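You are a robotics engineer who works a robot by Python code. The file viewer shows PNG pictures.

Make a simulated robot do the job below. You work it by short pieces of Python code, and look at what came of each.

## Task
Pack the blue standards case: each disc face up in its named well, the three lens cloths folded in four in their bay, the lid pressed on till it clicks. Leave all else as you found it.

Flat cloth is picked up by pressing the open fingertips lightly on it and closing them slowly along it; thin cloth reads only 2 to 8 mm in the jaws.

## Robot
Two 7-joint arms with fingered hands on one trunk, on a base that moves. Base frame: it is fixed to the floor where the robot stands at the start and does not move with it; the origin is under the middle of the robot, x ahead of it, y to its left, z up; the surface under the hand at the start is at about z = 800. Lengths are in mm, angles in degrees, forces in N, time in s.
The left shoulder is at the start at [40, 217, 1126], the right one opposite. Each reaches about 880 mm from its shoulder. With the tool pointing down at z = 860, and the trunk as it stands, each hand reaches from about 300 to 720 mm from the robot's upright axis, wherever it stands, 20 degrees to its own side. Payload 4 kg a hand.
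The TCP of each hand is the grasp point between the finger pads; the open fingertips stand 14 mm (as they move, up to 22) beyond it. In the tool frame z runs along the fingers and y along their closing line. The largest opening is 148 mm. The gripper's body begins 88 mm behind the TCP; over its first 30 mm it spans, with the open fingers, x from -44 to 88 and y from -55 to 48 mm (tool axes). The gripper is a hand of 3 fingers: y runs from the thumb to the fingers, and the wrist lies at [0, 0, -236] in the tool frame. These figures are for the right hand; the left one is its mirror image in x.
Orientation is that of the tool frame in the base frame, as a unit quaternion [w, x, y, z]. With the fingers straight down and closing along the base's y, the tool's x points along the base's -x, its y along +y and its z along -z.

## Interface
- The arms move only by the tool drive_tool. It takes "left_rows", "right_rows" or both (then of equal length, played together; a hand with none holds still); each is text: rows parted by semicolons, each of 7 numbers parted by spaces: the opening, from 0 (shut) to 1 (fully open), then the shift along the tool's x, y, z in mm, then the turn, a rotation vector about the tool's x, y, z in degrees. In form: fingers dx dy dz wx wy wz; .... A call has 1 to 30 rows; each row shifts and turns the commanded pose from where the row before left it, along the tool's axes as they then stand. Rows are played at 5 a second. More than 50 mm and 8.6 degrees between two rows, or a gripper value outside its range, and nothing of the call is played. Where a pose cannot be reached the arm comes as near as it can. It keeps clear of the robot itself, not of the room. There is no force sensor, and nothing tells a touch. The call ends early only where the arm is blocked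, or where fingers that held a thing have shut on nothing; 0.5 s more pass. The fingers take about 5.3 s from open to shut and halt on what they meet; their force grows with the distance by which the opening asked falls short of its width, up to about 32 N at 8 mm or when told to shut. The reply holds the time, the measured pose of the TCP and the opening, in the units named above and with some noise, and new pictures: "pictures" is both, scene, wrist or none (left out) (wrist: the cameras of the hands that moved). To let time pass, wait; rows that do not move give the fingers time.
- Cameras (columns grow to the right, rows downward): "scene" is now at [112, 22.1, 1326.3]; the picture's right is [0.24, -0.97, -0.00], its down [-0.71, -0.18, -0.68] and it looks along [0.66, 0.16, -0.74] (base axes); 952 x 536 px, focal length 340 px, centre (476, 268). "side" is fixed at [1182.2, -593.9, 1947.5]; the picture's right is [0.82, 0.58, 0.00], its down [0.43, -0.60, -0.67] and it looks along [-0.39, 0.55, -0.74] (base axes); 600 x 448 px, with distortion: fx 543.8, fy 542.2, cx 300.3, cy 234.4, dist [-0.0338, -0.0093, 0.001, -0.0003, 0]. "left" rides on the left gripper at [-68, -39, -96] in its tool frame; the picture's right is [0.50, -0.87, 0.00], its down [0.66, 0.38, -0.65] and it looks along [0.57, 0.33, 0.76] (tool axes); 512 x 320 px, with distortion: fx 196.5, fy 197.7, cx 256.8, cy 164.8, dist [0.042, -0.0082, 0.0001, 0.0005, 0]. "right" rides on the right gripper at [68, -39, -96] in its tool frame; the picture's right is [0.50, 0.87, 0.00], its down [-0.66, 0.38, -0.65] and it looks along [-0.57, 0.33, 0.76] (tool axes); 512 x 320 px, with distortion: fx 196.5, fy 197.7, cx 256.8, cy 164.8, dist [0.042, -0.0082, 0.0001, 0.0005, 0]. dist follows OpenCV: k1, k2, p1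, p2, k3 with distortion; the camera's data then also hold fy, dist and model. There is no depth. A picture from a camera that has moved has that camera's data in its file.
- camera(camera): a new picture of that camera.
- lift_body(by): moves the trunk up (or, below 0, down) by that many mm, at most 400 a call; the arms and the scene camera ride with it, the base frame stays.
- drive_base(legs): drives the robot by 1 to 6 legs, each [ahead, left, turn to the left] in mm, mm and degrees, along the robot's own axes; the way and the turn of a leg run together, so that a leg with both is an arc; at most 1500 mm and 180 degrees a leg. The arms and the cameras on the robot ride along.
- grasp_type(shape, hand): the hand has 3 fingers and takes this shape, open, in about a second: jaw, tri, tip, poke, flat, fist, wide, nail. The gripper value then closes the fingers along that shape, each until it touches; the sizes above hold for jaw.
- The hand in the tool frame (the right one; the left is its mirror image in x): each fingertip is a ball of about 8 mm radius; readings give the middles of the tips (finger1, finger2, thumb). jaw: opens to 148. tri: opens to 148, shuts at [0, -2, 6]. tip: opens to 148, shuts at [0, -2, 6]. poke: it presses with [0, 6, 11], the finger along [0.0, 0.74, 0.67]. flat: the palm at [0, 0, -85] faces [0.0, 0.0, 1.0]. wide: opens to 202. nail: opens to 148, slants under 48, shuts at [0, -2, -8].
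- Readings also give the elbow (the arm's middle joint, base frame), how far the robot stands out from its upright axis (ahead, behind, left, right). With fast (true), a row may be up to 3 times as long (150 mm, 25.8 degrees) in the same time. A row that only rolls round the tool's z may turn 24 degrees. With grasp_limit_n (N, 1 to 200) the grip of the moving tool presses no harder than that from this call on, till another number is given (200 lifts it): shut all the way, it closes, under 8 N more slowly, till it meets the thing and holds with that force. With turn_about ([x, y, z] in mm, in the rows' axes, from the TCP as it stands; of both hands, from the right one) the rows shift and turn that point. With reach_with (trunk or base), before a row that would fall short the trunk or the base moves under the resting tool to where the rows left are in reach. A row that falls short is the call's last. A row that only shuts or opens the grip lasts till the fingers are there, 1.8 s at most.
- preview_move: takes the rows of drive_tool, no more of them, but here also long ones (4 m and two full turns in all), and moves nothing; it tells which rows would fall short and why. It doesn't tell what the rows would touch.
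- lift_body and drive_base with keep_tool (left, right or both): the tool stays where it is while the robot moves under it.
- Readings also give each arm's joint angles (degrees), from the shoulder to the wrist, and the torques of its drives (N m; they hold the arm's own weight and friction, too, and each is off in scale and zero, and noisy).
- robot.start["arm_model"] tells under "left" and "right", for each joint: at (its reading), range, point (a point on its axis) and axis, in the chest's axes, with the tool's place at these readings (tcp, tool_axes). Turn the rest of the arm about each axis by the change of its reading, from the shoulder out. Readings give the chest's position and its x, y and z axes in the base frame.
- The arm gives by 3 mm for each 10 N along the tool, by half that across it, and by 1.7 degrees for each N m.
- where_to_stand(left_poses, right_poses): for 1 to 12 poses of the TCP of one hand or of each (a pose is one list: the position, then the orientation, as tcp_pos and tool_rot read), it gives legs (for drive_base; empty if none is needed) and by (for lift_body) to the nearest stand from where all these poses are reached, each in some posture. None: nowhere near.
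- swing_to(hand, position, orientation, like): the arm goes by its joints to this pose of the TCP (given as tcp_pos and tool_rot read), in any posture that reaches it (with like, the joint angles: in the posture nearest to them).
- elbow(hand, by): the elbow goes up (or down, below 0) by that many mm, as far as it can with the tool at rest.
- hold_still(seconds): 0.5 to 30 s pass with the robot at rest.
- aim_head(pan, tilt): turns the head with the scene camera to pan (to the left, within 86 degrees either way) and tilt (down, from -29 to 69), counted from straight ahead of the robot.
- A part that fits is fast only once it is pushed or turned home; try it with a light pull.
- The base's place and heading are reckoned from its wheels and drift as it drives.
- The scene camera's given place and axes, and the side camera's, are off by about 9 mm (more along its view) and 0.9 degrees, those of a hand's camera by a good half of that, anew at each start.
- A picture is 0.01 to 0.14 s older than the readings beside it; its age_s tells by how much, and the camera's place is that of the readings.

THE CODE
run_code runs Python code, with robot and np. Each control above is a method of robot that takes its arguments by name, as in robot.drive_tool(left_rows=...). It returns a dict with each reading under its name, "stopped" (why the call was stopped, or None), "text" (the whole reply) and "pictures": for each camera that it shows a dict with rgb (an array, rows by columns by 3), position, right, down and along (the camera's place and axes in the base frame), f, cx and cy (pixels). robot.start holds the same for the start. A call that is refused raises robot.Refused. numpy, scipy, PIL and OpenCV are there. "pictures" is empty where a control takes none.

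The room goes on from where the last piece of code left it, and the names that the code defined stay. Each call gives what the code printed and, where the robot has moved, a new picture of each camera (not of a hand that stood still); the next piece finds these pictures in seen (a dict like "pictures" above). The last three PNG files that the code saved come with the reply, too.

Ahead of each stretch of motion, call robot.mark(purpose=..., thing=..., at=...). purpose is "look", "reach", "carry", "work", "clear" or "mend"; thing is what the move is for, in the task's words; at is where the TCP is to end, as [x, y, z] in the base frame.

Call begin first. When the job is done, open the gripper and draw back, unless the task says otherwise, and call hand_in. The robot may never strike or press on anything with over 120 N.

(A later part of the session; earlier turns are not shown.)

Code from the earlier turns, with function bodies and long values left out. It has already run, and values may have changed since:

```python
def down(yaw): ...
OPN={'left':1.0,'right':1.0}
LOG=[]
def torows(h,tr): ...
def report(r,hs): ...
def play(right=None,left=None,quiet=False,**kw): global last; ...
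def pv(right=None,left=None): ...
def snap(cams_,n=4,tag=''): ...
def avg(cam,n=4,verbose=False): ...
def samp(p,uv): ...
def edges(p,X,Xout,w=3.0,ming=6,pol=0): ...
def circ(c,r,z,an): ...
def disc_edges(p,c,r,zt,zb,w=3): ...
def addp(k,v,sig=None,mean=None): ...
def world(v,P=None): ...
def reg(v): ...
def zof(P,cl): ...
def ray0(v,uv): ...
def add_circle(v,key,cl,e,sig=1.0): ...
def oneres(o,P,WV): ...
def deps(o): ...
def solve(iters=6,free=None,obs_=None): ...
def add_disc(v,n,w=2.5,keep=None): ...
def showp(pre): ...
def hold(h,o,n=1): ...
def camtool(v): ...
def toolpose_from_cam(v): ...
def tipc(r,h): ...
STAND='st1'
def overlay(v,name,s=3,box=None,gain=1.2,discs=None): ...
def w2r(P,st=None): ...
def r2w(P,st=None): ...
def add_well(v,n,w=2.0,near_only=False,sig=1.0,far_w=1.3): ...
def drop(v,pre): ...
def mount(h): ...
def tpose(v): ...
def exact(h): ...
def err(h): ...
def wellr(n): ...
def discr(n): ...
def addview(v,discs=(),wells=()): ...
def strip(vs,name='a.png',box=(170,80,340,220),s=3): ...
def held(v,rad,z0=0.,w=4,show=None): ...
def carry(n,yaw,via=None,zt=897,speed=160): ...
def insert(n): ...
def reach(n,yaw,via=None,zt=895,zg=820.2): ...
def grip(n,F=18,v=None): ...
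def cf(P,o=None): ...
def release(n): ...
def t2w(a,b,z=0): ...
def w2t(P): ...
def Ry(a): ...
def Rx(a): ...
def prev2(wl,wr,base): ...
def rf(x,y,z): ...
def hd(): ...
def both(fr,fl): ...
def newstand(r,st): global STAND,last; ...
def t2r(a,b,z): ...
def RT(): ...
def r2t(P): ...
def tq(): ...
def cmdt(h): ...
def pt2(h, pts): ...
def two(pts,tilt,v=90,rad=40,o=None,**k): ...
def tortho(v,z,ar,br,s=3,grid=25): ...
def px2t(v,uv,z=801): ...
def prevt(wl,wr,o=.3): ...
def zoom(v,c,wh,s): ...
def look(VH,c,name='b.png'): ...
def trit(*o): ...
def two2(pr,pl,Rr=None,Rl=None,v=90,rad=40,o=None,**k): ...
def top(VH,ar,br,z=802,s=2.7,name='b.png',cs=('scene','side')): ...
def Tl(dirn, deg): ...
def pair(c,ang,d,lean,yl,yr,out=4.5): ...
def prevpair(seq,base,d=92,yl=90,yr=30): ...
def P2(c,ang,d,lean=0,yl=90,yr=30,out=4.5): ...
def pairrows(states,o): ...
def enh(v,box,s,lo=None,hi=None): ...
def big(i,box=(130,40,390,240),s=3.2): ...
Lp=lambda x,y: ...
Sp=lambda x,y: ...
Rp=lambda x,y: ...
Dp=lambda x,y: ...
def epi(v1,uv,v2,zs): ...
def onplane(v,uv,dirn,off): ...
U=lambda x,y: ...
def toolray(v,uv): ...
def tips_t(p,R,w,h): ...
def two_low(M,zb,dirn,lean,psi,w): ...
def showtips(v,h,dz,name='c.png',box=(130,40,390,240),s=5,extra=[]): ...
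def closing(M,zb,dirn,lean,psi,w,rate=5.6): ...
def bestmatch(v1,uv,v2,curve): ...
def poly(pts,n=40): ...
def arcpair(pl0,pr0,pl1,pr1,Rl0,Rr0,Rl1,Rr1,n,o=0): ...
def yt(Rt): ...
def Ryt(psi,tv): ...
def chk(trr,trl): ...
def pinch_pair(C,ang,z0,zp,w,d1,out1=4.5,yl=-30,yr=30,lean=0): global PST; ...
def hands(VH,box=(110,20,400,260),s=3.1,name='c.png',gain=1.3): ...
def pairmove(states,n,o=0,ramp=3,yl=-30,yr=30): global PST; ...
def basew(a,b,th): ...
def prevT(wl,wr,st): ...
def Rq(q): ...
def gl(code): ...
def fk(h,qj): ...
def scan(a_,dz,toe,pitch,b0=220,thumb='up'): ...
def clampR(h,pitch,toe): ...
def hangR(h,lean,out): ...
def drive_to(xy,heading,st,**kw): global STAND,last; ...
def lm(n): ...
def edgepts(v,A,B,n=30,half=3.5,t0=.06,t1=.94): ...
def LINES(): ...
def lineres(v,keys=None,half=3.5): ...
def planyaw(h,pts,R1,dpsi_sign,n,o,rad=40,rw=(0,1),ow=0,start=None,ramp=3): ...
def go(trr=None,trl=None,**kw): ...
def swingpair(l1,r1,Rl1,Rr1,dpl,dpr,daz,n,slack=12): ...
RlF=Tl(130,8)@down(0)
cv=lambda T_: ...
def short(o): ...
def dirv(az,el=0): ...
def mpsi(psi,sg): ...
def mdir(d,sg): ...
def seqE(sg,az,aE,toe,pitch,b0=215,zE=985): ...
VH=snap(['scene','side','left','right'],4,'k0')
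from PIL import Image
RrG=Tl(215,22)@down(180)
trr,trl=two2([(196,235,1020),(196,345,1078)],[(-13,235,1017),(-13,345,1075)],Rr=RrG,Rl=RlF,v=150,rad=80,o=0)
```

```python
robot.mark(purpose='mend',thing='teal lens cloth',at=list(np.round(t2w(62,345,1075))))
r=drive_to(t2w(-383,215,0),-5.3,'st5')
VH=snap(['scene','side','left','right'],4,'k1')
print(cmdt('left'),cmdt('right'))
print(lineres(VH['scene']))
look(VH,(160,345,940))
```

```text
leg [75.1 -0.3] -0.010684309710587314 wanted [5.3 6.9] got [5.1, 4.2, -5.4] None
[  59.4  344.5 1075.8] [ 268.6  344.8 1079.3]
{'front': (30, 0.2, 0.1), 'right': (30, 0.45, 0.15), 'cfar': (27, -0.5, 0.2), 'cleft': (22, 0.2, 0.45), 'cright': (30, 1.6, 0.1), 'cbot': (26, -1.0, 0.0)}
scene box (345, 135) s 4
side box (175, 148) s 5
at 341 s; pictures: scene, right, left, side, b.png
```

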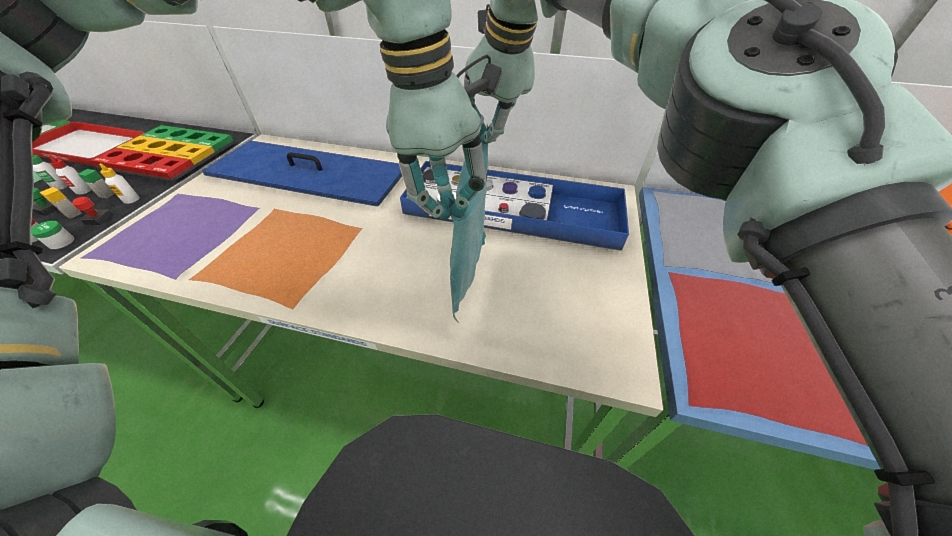

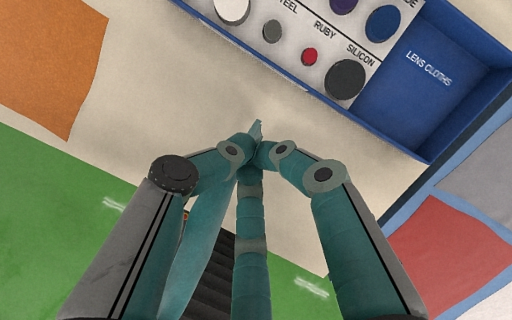

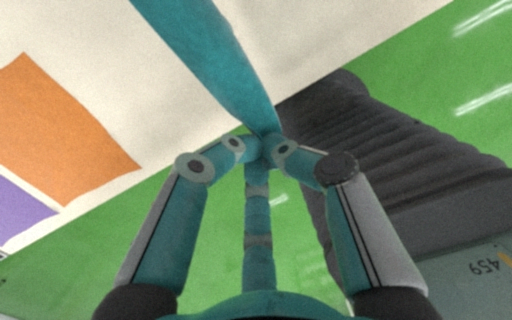

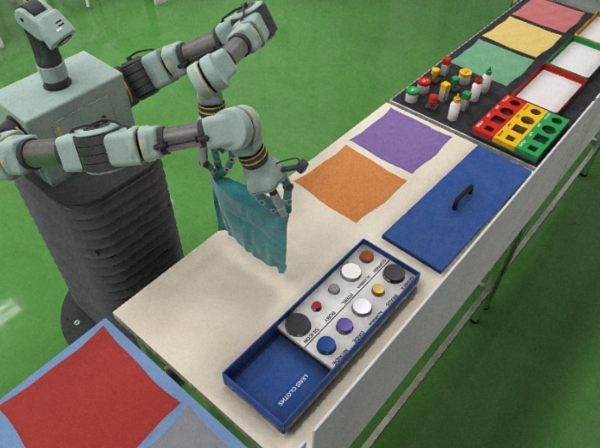

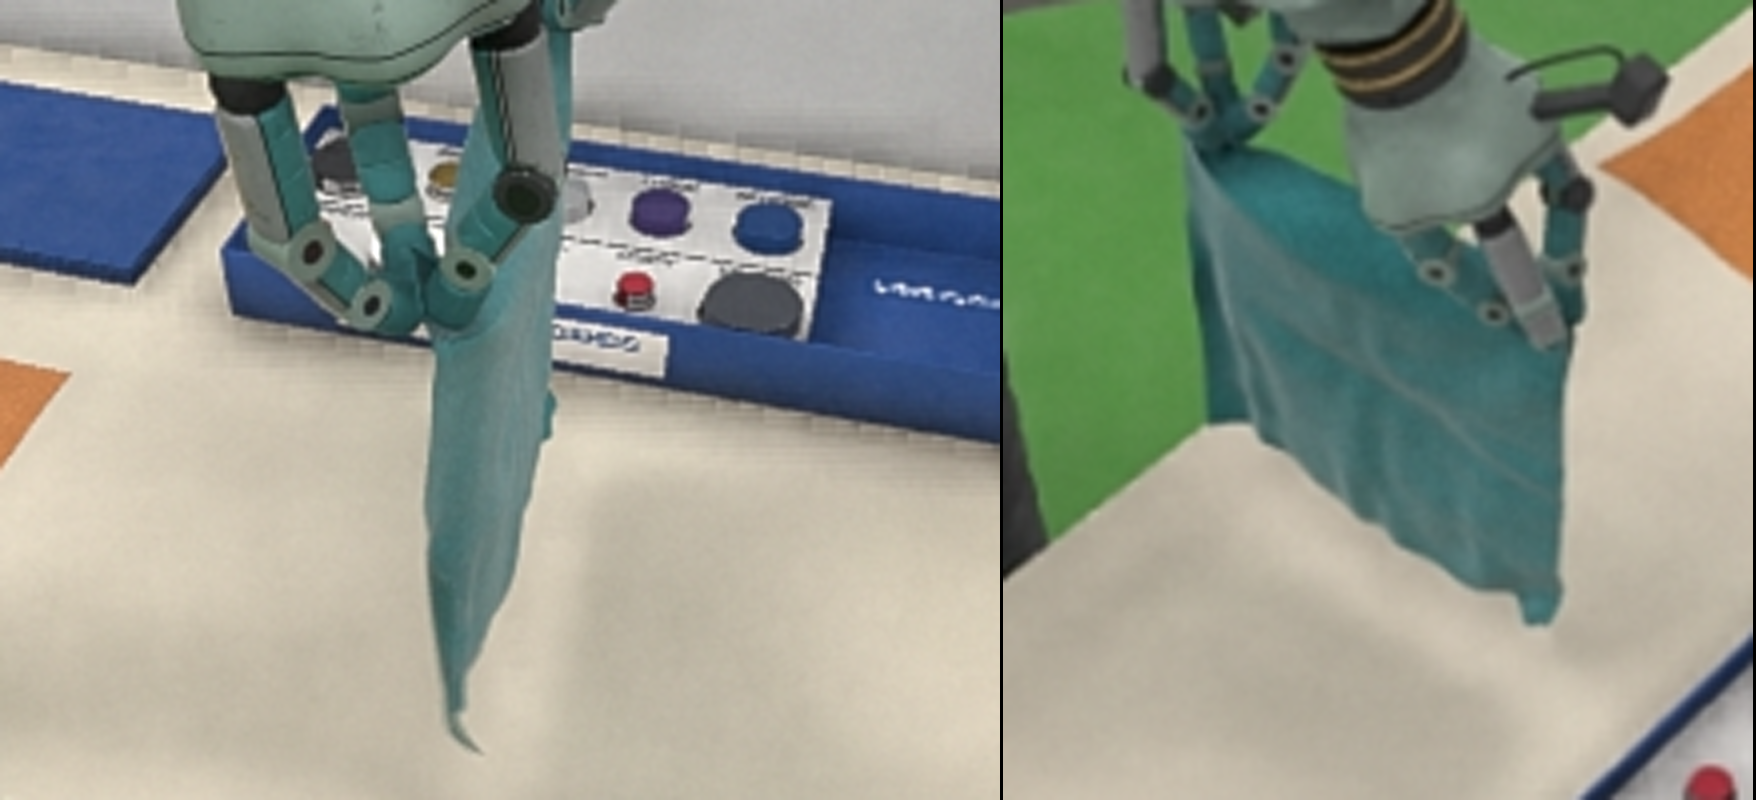

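```python
al,ar=cmdt('left')[0],cmdt('right')[0]
pth=[(337,1030),(245,1003),(165,945),(88,845),(76,823)]
RlH=Tl(250,12)@down(0); RrH=Tl(228,24)@down(180)
robot.mark(purpose='mend',thing='teal lens cloth',at=list(np.round(t2w(al,76,823))))
trr,trl=two2([(ar,b,z+3) for b,z in pth],[(al,b,z) for b,z in pth],Rr=RrH,Rl=RlH,v=110,rad=40,o=0)
chk(trr,trl)
r=go(trr,trl)
VH=snap(['scene','side','left','right'],4,'k2')
top(VH,(-20,340),(0,380),s=2.2)
hands(VH)
```

```text
right max step 20.8 max turn 0.3 21
left max step 20.8 max turn 0.9 21
dist [209. 209. 209. 209. 209. 209. 209. 209. 209. 209. 209. 209. 209. 209. 209. 209. 209. 209. 209. 209. 209.]
right t 346.6 tcp [ 642.3 -190.3  825. ] err [ 0.7  0.4 -1. ] [ 0.1  0.1 -0. ] w 0.0 tips [[0.5, 5.6, 6.6], [-8.5, 1.2, 8.7], [0.7, -7.4, 8.0]] q [89, 30, -103, 76, -103, 61, -62]
left t 346.6 tcp [ 433.9 -172.2  822.2] err [ 0.6 -0.5 -0.8] [-0.2 -0.1 -0.3] w 0.0 tips [[-6.1, 4.3, 6.3], [4.0, 6.0, 6.9], [-0.3, -7.6, 7.3]] q [98, -18, -114, 74, -107, 93, -29]
["left joints allow a turn about the tool's z of: [140.0, -230.0]", "right joints allow a turn about the tool's z of: [260.0, -110.0]"]
at 347 s; pictures: scene, right, left, side, b.png, c.png
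```

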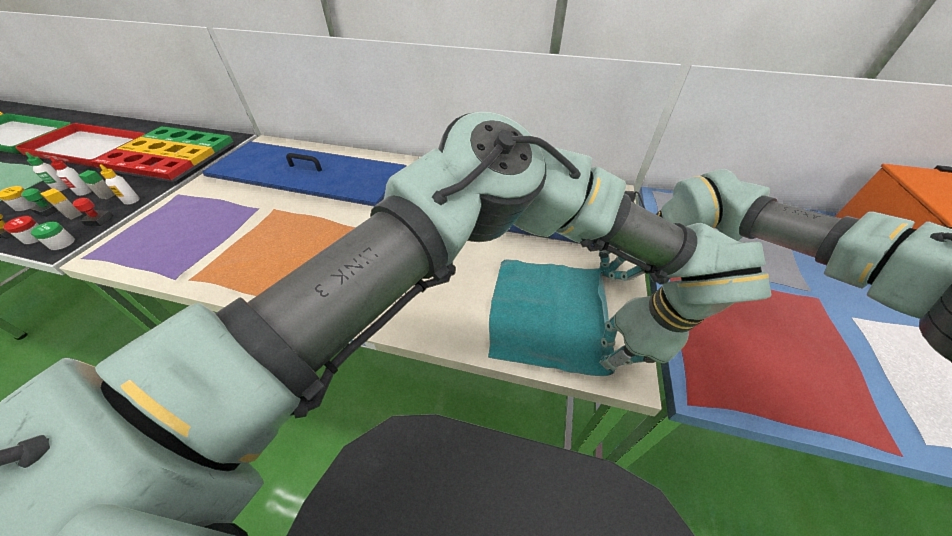

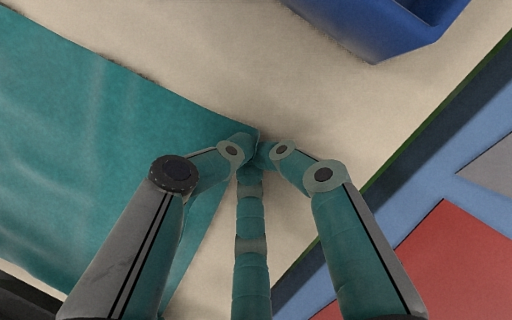

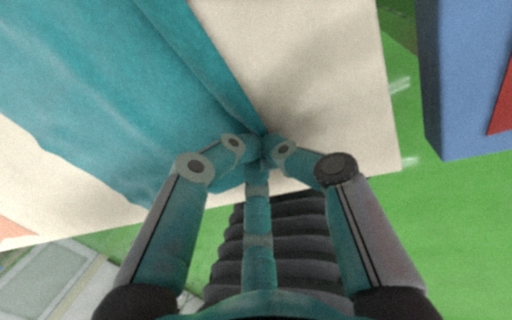

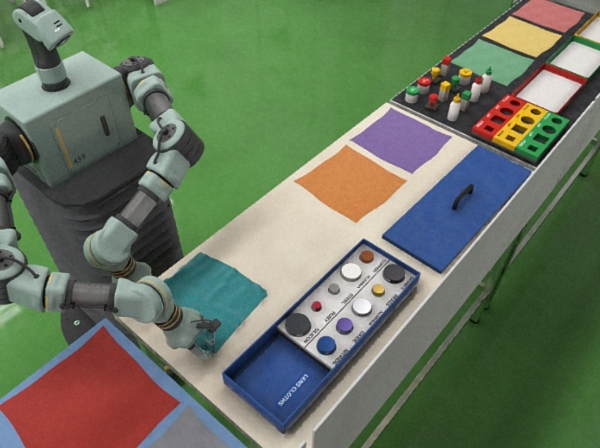

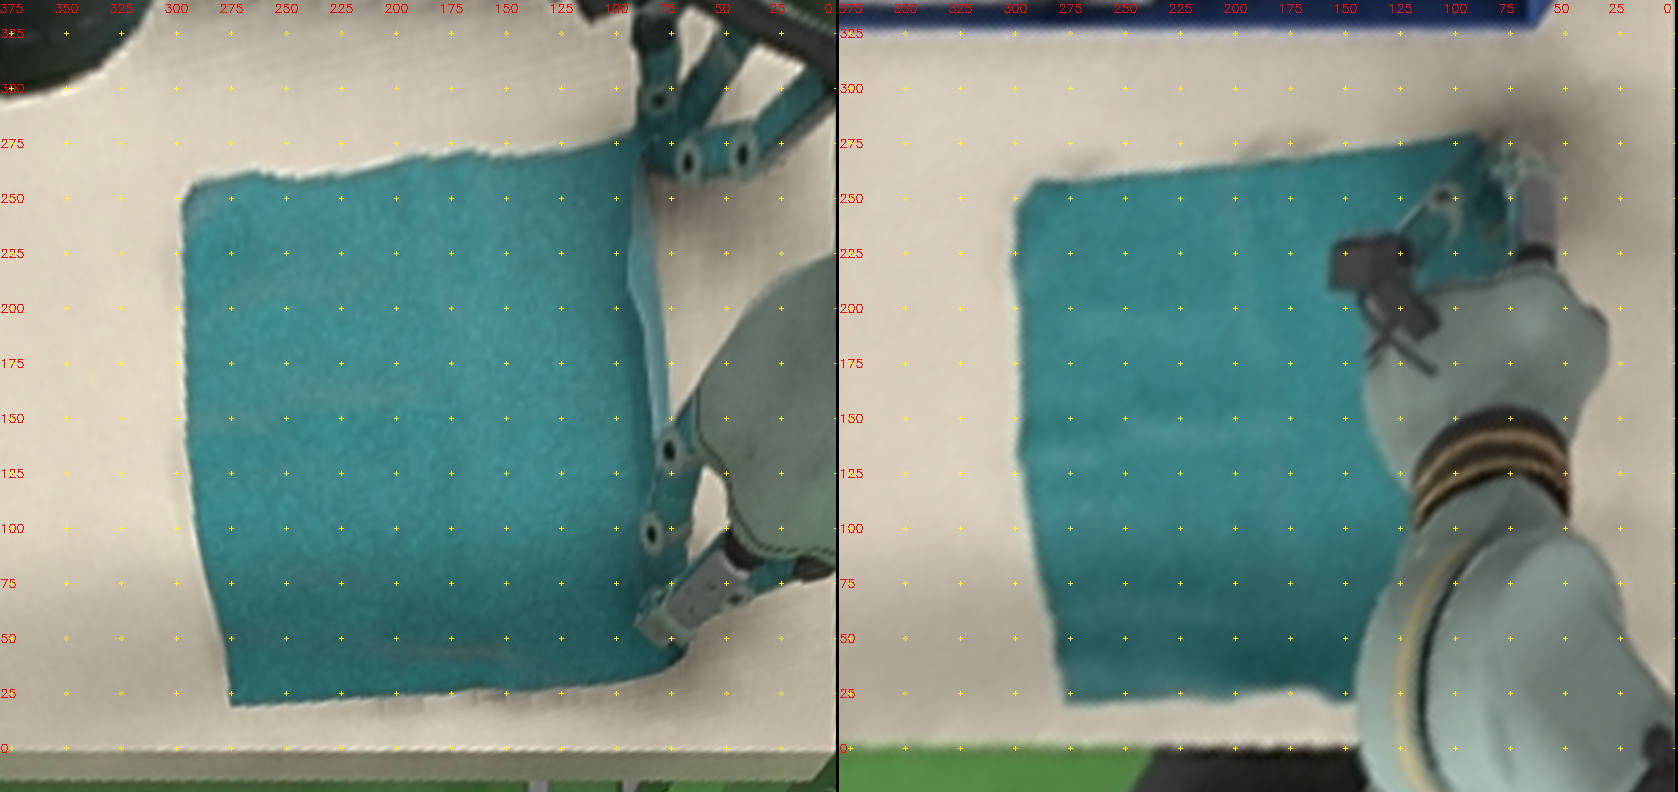

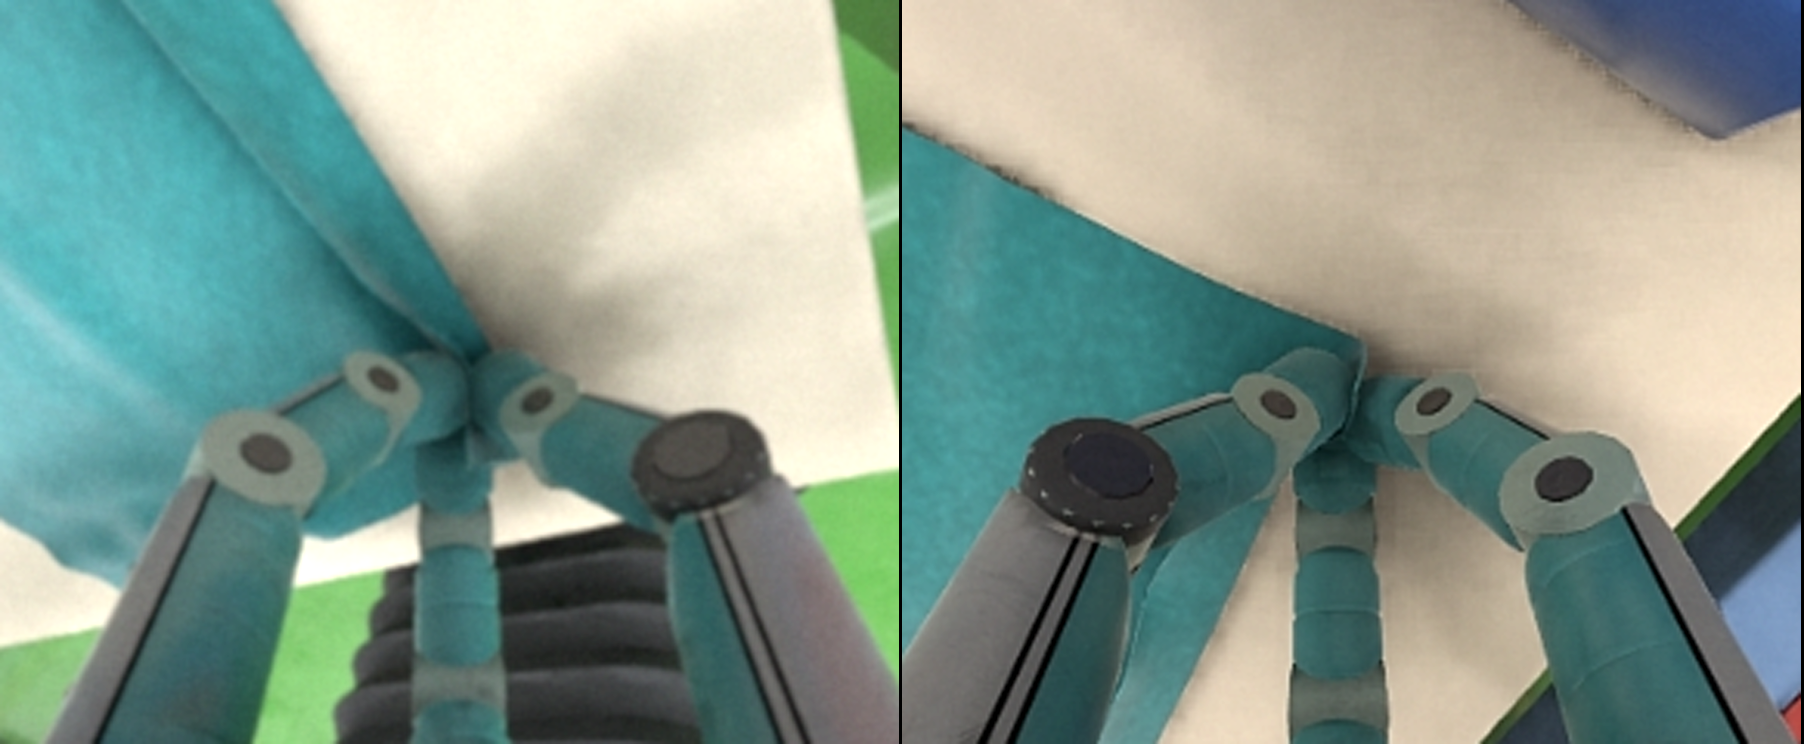

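```python
for r_ in LOG:
    try:
        if r_['time']>165: print(r_['time'],np.round(r_['left_tcp_pos']).tolist(),r_['left_grip_width'],np.round(r_['right_tcp_pos']).tolist(),r_['right_grip_width'],r_['robot x, y, heading'])
    except Exception as e: pass
```

```text
166.3 [574.0, 328.0, 885.0] 50.4 [587.0, 128.0, 885.0] 50.1 [66.9, 279.5, -4.8]
169.4 [611.0, 237.0, 823.0] 50.4 [495.0, 237.0, 823.0] 50.1 [66.9, 279.5, -4.8]
170.2 [612.0, 238.0, 817.0] 50.7 [494.0, 238.0, 817.0] 50.4 [66.9, 279.5, -4.8]
173.1 [600.0, 238.0, 817.0] 0.0 [506.0, 238.0, 817.0] 0.0 [66.8, 279.4, -4.8]
178.2 [599.0, 238.0, 884.0] 0.0 [507.0, 237.0, 884.0] 0.3 [66.9, 279.5, -4.8]
183.1 [615.0, 278.0, 985.0] 0.0 [607.0, 187.0, 985.0] 0.3 [66.9, 279.5, -4.8]
188.2 [680.0, -90.0, 985.0] 0.0 [662.0, -180.0, 984.0] 0.3 [135.5, -24.9, -11.3]
198.1 [822.0, -95.0, 870.0] 0.0 [814.0, -187.0, 870.0] 0.3 [135.4, -24.5, -11.3]
201.0 [877.0, -99.0, 847.0] 0.0 [869.0, -194.0, 847.0] 0.3 [135.4, -24.5, -11.3]
204.3 [838.0, -79.0, 950.0] 22.1 [827.0, -204.0, 951.0] 22.7 [135.4, -24.5, -11.3]
207.4 [836.0, -121.0, 850.0] 34.2 [614.0, -284.0, 986.0] 34.4 [135.4, -24.5, -11.3]
211.6 [835.0, -122.0, 827.0] 0.0 [614.0, -284.0, 986.0] 34.4 [135.5, -24.5, -11.3]
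216.3 [626.0, -45.0, 1170.0] 0.0 [615.0, -284.0, 986.0] 34.4 [135.4, -24.5, -11.3]
222.9 [626.0, -45.0, 1170.0] 0.0 [545.0, -82.0, 1000.0] 35.6 [135.4, -24.5, -11.3]
227.4 [626.0, -44.0, 1170.0] 0.0 [564.0, -42.0, 974.0] 0.0 [135.4, -24.5, -11.3]
231.9 [515.0, 44.0, 1078.0] 0.0 [497.0, -155.0, 1079.0] 0.0 [135.4, -24.5, -11.3]
235.8 [655.0, 32.0, 923.0] 0.0 [636.0, -169.0, 922.0] 0.0 [135.4, -24.5, -11.3]
238.4 [560.0, 56.0, 822.0] 0.0 [527.0, -142.0, 822.0] 0.0 [135.4, -24.5, -11.3]
241.2 [560.0, 56.0, 820.0] 42.3 [518.0, -142.0, 821.0] 24.1 [135.4, -24.5, -11.3]
245.3 [637.0, -28.0, 850.0] 54.3 [518.0, -18.0, 850.0] 52.9 [135.4, -24.5, -11.3]
249.3 [625.0, -28.0, 817.0] 0.0 [535.0, -20.0, 817.0] 0.0 [135.4, -24.4, -11.3]
252.0 [625.0, -27.0, 955.0] 0.0 [536.0, -20.0, 955.0] 0.0 [135.4, -24.5, -11.3]
257.3 [634.0, 156.0, 1020.0] 37.2 [574.0, -59.0, 1115.0] 0.0 [135.4, -24.5, -11.3]
263.7 [413.0, 245.0, 1020.0] 37.2 [576.0, -61.0, 1115.0] 0.0 [-69.5, 14.0, -5.2]
269.8 [522.0, 6.0, 1042.0] 37.2 [576.0, -60.0, 1115.0] 0.0 [-69.4, 14.0, -5.2]
273.9 [548.0, -30.0, 1030.0] 0.0 [576.0, -60.0, 1115.0] 0.0 [-69.4, 14.0, -5.2]
278.9 [481.0, 19.0, 1170.0] 0.0 [477.0, -233.0, 1019.0] 37.2 [-69.4, 14.0, -5.2]
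289.0 [456.0, 26.0, 1168.0] 0.0 [477.0, -234.0, 1020.0] 37.2 [-69.4, 14.0, -5.2]
301.4 [462.0, 30.0, 1167.0] 0.0 [477.0, -234.0, 1020.0] 37.2 [-69.4, 14.0, -5.2]
314.5 [462.0, 31.0, 1168.0] 0.0 [353.0, -116.0, 1030.0] 37.2 [-69.4, 14.0, -5.2]
316.4 [462.0, 31.0, 1168.0] 0.0 [385.0, -37.0, 1000.0] 30.5 [-69.4, 14.0, -5.2]
319.8 [462.0, 31.0, 1168.0] 0.0 [408.0, -24.0, 978.0] 0.0 [-69.4, 14.0, -5.2]
328.3 [372.0, 44.0, 1078.0] 0.0 [584.0, 26.0, 1078.0] 0.0 [-69.4, 14.0, -5.2]
333.0 [368.0, -90.0, 922.0] 0.0 [576.0, -109.0, 928.0] 0.0 [-69.4, 14.0, -5.2]
338.8 [385.0, 104.0, 1074.0] 0.0 [593.0, 85.0, 1078.0] 0.0 [-69.4, 14.0, -5.2]
340.7 [458.0, 96.0, 1076.0] 0.0 [666.0, 77.0, 1079.0] 0.0 [5.1, 4.2, -5.4]
346.6 [434.0, -172.0, 822.0] 0.0 [642.0, -190.0, 825.0] 0.0 [5.1, 4.2, -5.5]
at 347 s; pictures: none, as the robot has not moved
```

```python
robot.mark(purpose='clear',thing='teal lens cloth',at=list(np.round(t2w(44,155,900))))
o1=24/148
pl=[(al,76,823),(al,72,822),(al,64,820),(al-2,52,819.5),(al-4,40,820)]
pr=[(ar,76,826),(ar,72,825),(ar,64,824.5),(ar,52,824),(ar,42,824.5)]
trl=[(o1,t2r(*p),RT()@RlH) for p in pl]; trr=[(o1,t2r(*p),RT()@RrH) for p in pr]
RE0=down(30); RW0=Tl(180,12)@down(90)
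n=13
trl+=planyaw('left',[(al-6,30,850),(50,70,900),(44,155,900)],RE0,30,n,50/148,rad=35,ow=.35,start=trl[-1][1:])
trr+=planyaw('right',[(ar,32,855),(262,70,905),(252,174,900)],RW0,-90,n,50/148,rad=35,ow=.35,rw=(.1,1),start=trr[-1][1:])
trl=[(max(o,o1),p,R) for o,p,R in trl]; trr=[(max(o,o1),p,R) for o,p,R in trr]
chk(trr,trl)
r=go(trr,trl,fast=True)
VH=snap(['scene','side','left','right'],4,'k3')
top(VH,(-20,340),(0,380),s=2.2)
top(VH,(-20,340),(0,380),s=2.2,name='c.png',cs=('left','right'))
```

```text
right max step 18.3 max turn 9.6 18
left max step 16.5 max turn 3.1 18
dist [209. 209. 209. 211. 213. 214. 214. 214. 214. 213. 212. 211. 211. 210. 210. 209. 209. 209.]
right t 351.6 tcp [634.5 -91.3 899. ] err [ 0.5  0.3 -1. ] [-0.   0.2 -0.1] w 50.1 tips [[28.3, 15.3, 5.9], [-28.6, 15.9, 6.4], [0.7, -33.2, 5.9]] q [99, 10, -105, 68, -113, 88, 32]
left t 351.6 tcp [425.7 -91.5 899.9] err [ 0.6  0.1 -0.1] [-0.1  0.3 -0.1] w 50.1 tips [[-28.5, 15.1, 6.3], [27.5, 16.5, 6.1], [-0.4, -32.6, 5.9]] q [97, 5, -96, 99, -115, 101, 2]
["left joints allow a turn about the tool's z of: [170.0, -200.0]", "right joints allow a turn about the tool's z of: [160.0, -200.0]"]
at 352 s; pictures: scene, right, left, side, b.png, c.png
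```

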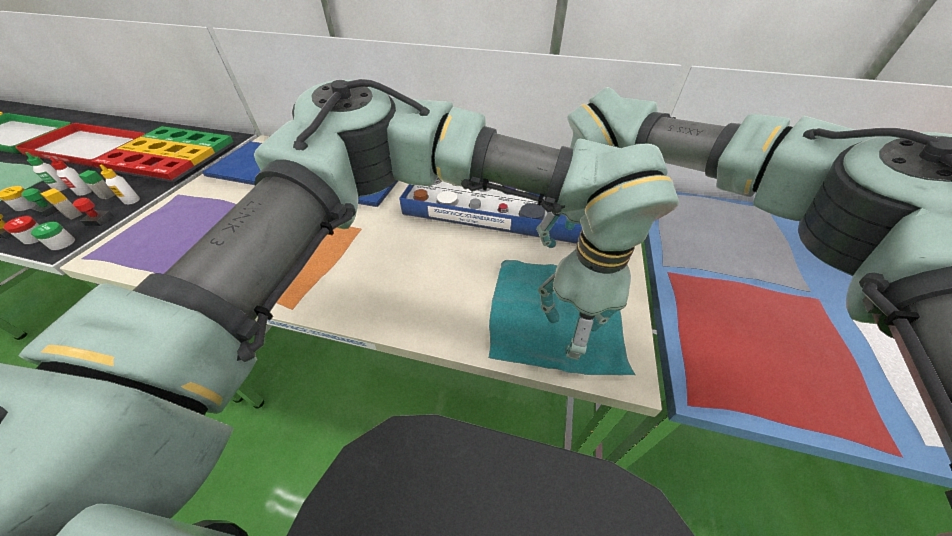

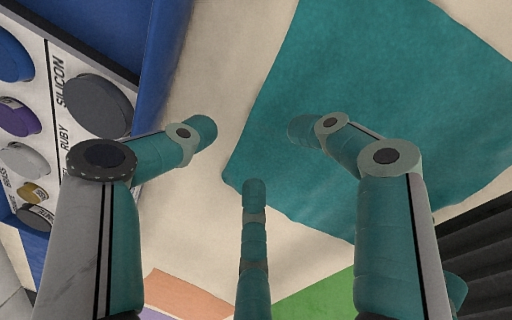

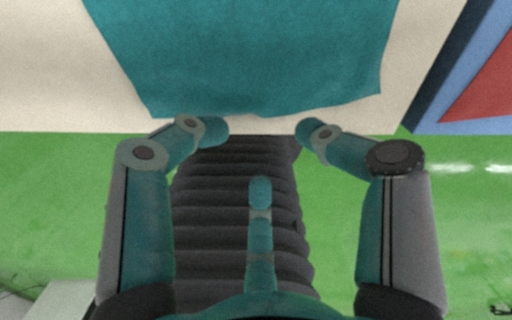

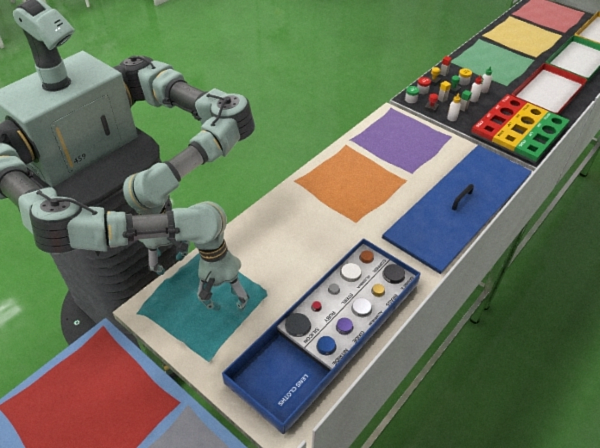

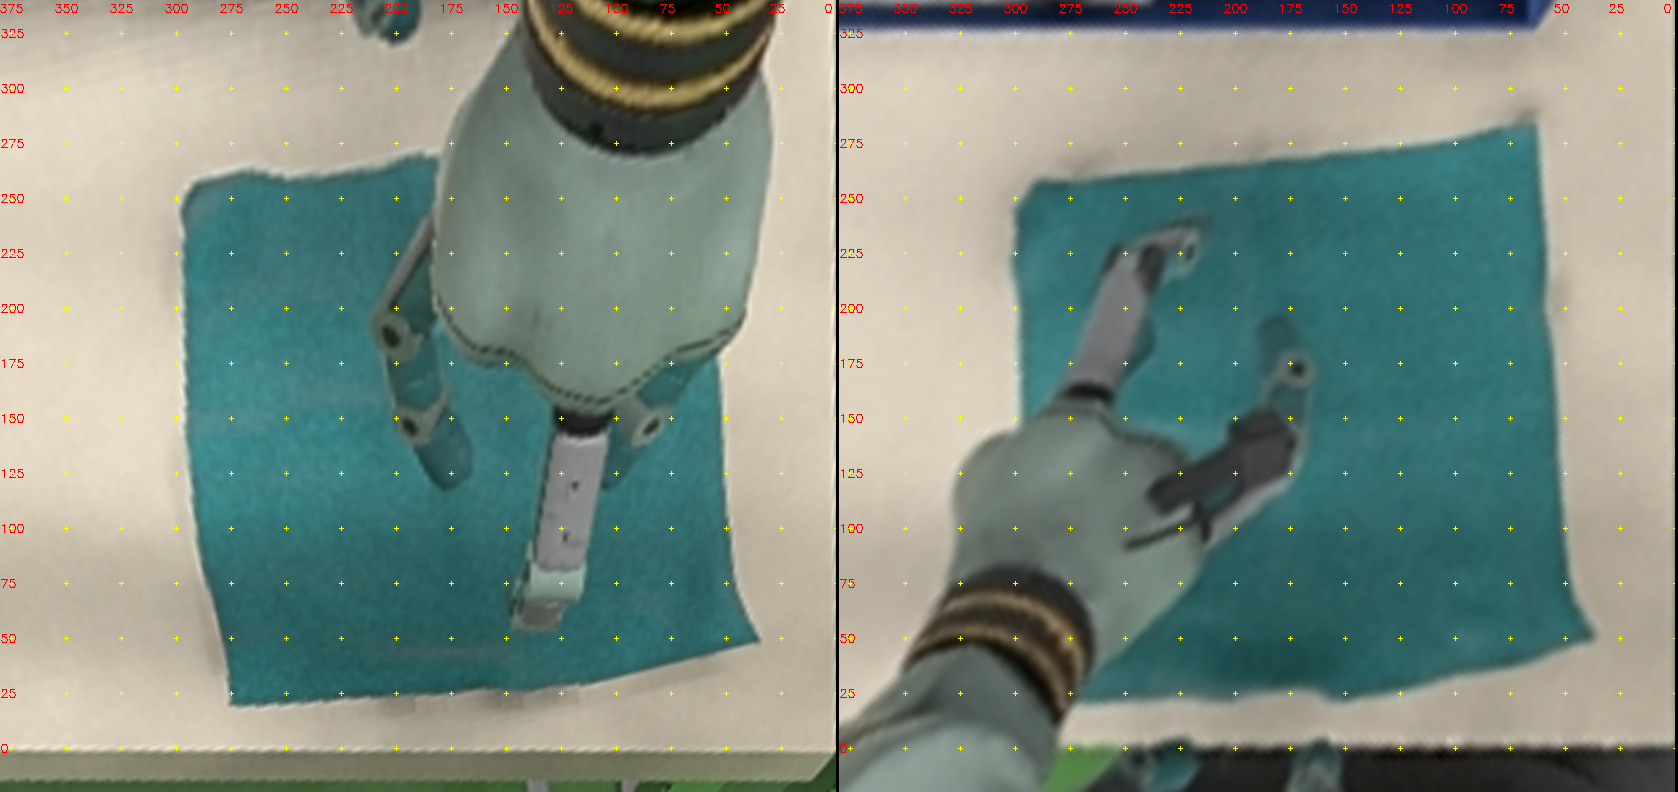

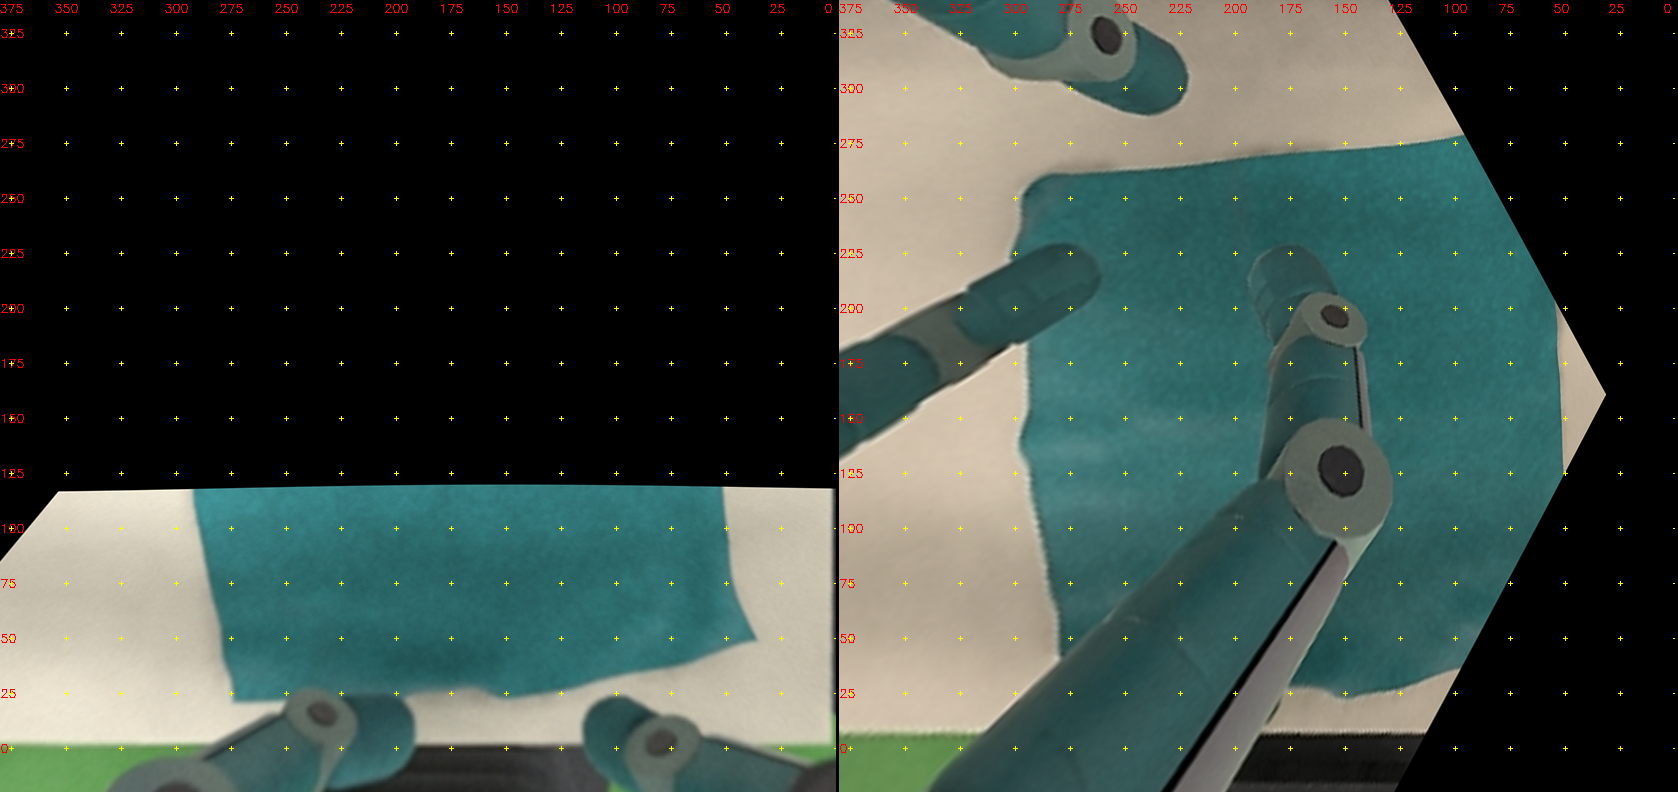

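```python
def descend(h,M,dirn,lean,psi,w,zs):
    return [(w/148,t2r(*two_low(M,z,dirn,lean,psi,w)[0]),RT()@two_low(M,z,dirn,lean,psi,w)[1]) for z in zs]
ME=(43,157); MW=(250,179); azr=6
aE=(azr,1.5,30+azr,50); aW=(180+azr,12,90+azr,50)
pE,RE_=two_low(ME,806,*aE); pW,RW_=two_low(MW,806,*aW)
print(pE,pW)
robot.mark(purpose='reach',thing='teal lens cloth',at=list(np.round(t2w(*two_low(ME,799,*aE)[0]))))
trr,trl=two2([pW],[pE],Rr=RW_,Rl=RE_,v=110,o=50/148)
chk(trr,trl)
r=go(trr,trl)
print(err('left'),err('right'))
VH=snap(['left','right'],3,'k4')
hands(VH)
```

```text
[ 26.8 155.3 821.4] [264.8 180.6 824.3]
right max step 19.3 max turn 1.5 6
left max step 20.1 max turn 1.5 6
dist [211. 216. 224. 232. 237. 239.]
right t 354.0 tcp [648.  -86.7 823.3] err [ 0.7 -0.5 -1. ] [0.1 0.1 0.1] w 50.1 tips [[28.3, 15.3, 5.9], [-28.6, 15.9, 6.4], [0.7, -33.2, 5.9]] q [90, 8, -106, 61, -114, 81, 26]
left t 354.0 tcp [409.2 -89.4 820.9] err [ 1.2  0.3 -0.5] [ 0.1 -0.1 -0. ] w 50.1 tips [[-28.5, 15.1, 6.3], [27.5, 16.5, 6.1], [-0.4, -32.6, 5.9]] q [87, 5, -99, 100, -123, 98, 12]
["left joints allow a turn about the tool's z of: [190.0, -190.0]", "right joints allow a turn about the tool's z of: [160.0, -200.0]"]
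[ 0.3  0.1 -0.4] [ 1.8 -0.3 -0.7]
at 354 s; pictures: scene, right, left, side, c.png
```

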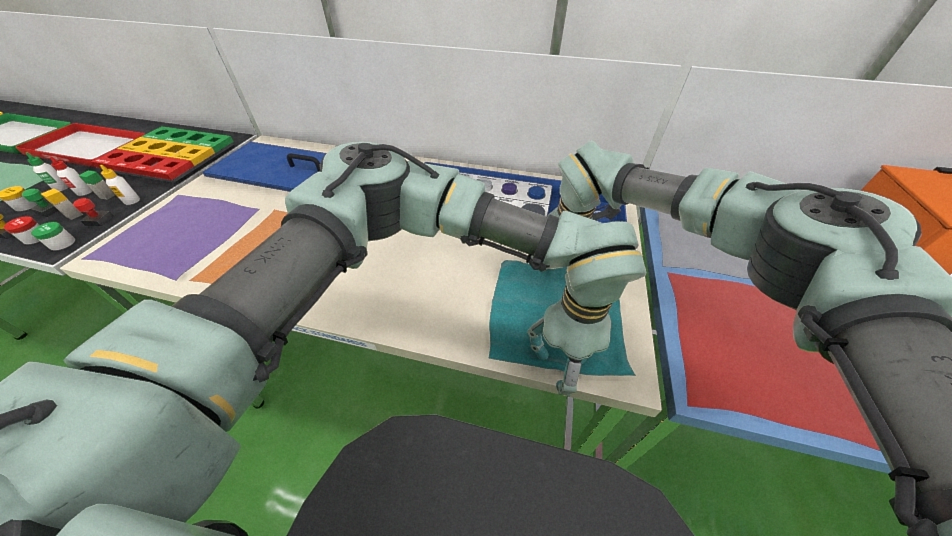

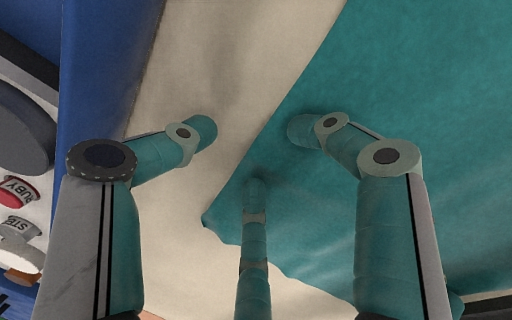

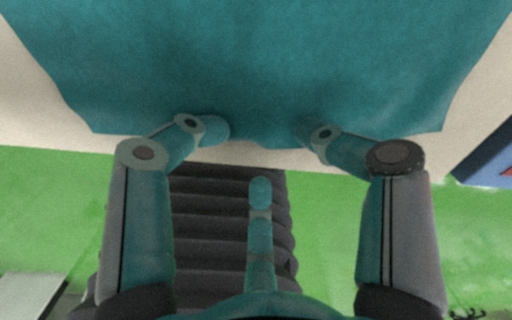

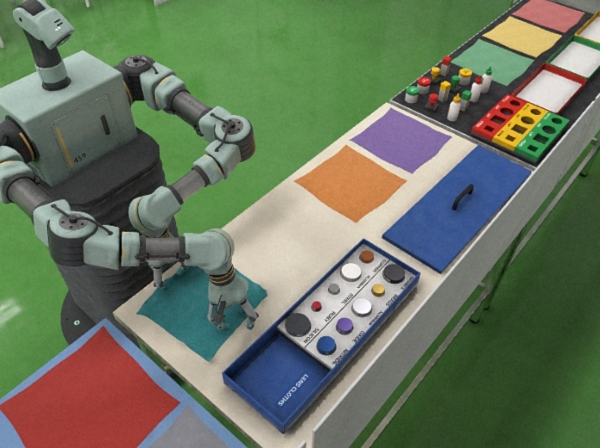

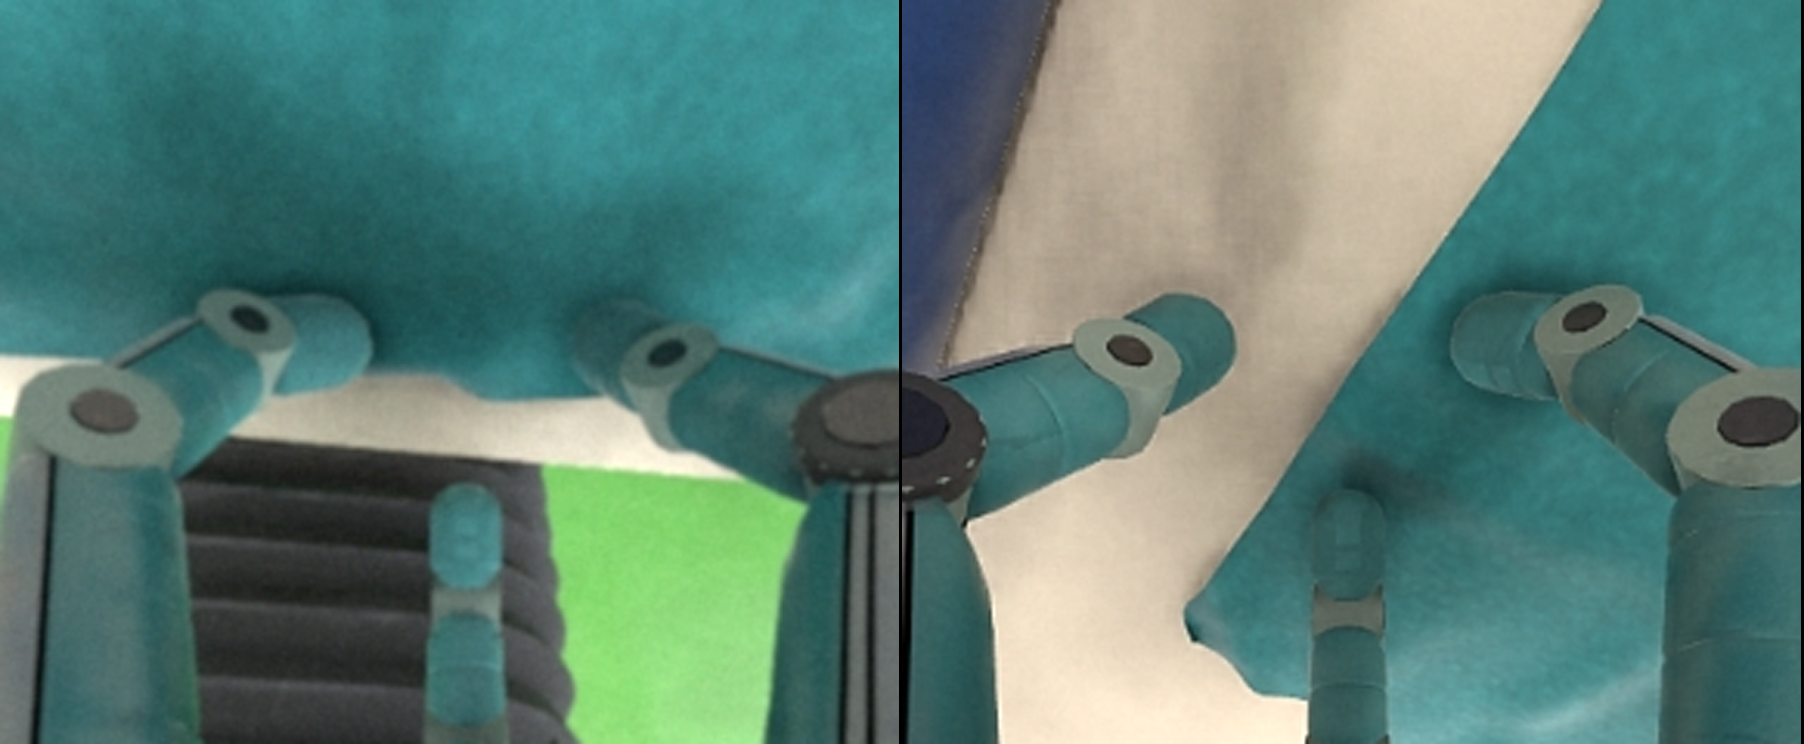

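```python
robot.mark(purpose='work',thing='teal lens cloth',at=list(np.round(t2w(*two_low(ME,799,*aE[:3],0)[0]))))
zE,zW=798.9,799.3
MW2=(248.5,179)
trl=descend('left',ME,*aE,[802,zE,zE])+closing(ME,zE,*aE)
trr=descend('right',MW2,*aW,[802,zW,zW])+closing(MW2,zW,*aW)
r=go(trr,trl,grasp_limit_n=13)
VH=snap(['scene','side','left','right'],3,'k5')
hands(VH); top(VH,(-20,340),(0,380),s=2.2)
```

```text
right t 359.4 tcp [635.1 -86.6 817.9] err [ 1.5 -0.4  2.9] [ 0.1 -0.1  0.1] w 0.0 tips [[8.7, 7.5, 6.6], [-6.8, 3.0, 6.3], [-0.1, -3.2, 7.2]] q [90, 9, -106, 66, -116, 80, 30]
left t 359.4 tcp [420.7 -89.1 815.9] err [0.2 0.5 1.9] [-0.  -0.1  0.1] w 1.1 tips [[-9.9, 5.2, 5.6], [5.9, 3.1, 7.5], [0.2, -9.5, 5.9]] q [87, 5, -99, 97, -122, 97, 10]
["left joints allow a turn about the tool's z of: [190.0, -190.0]", "right joints allow a turn about the tool's z of: [160.0, -200.0]"]
at 360 s; pictures: scene, right, left, side, c.png, b.png
```

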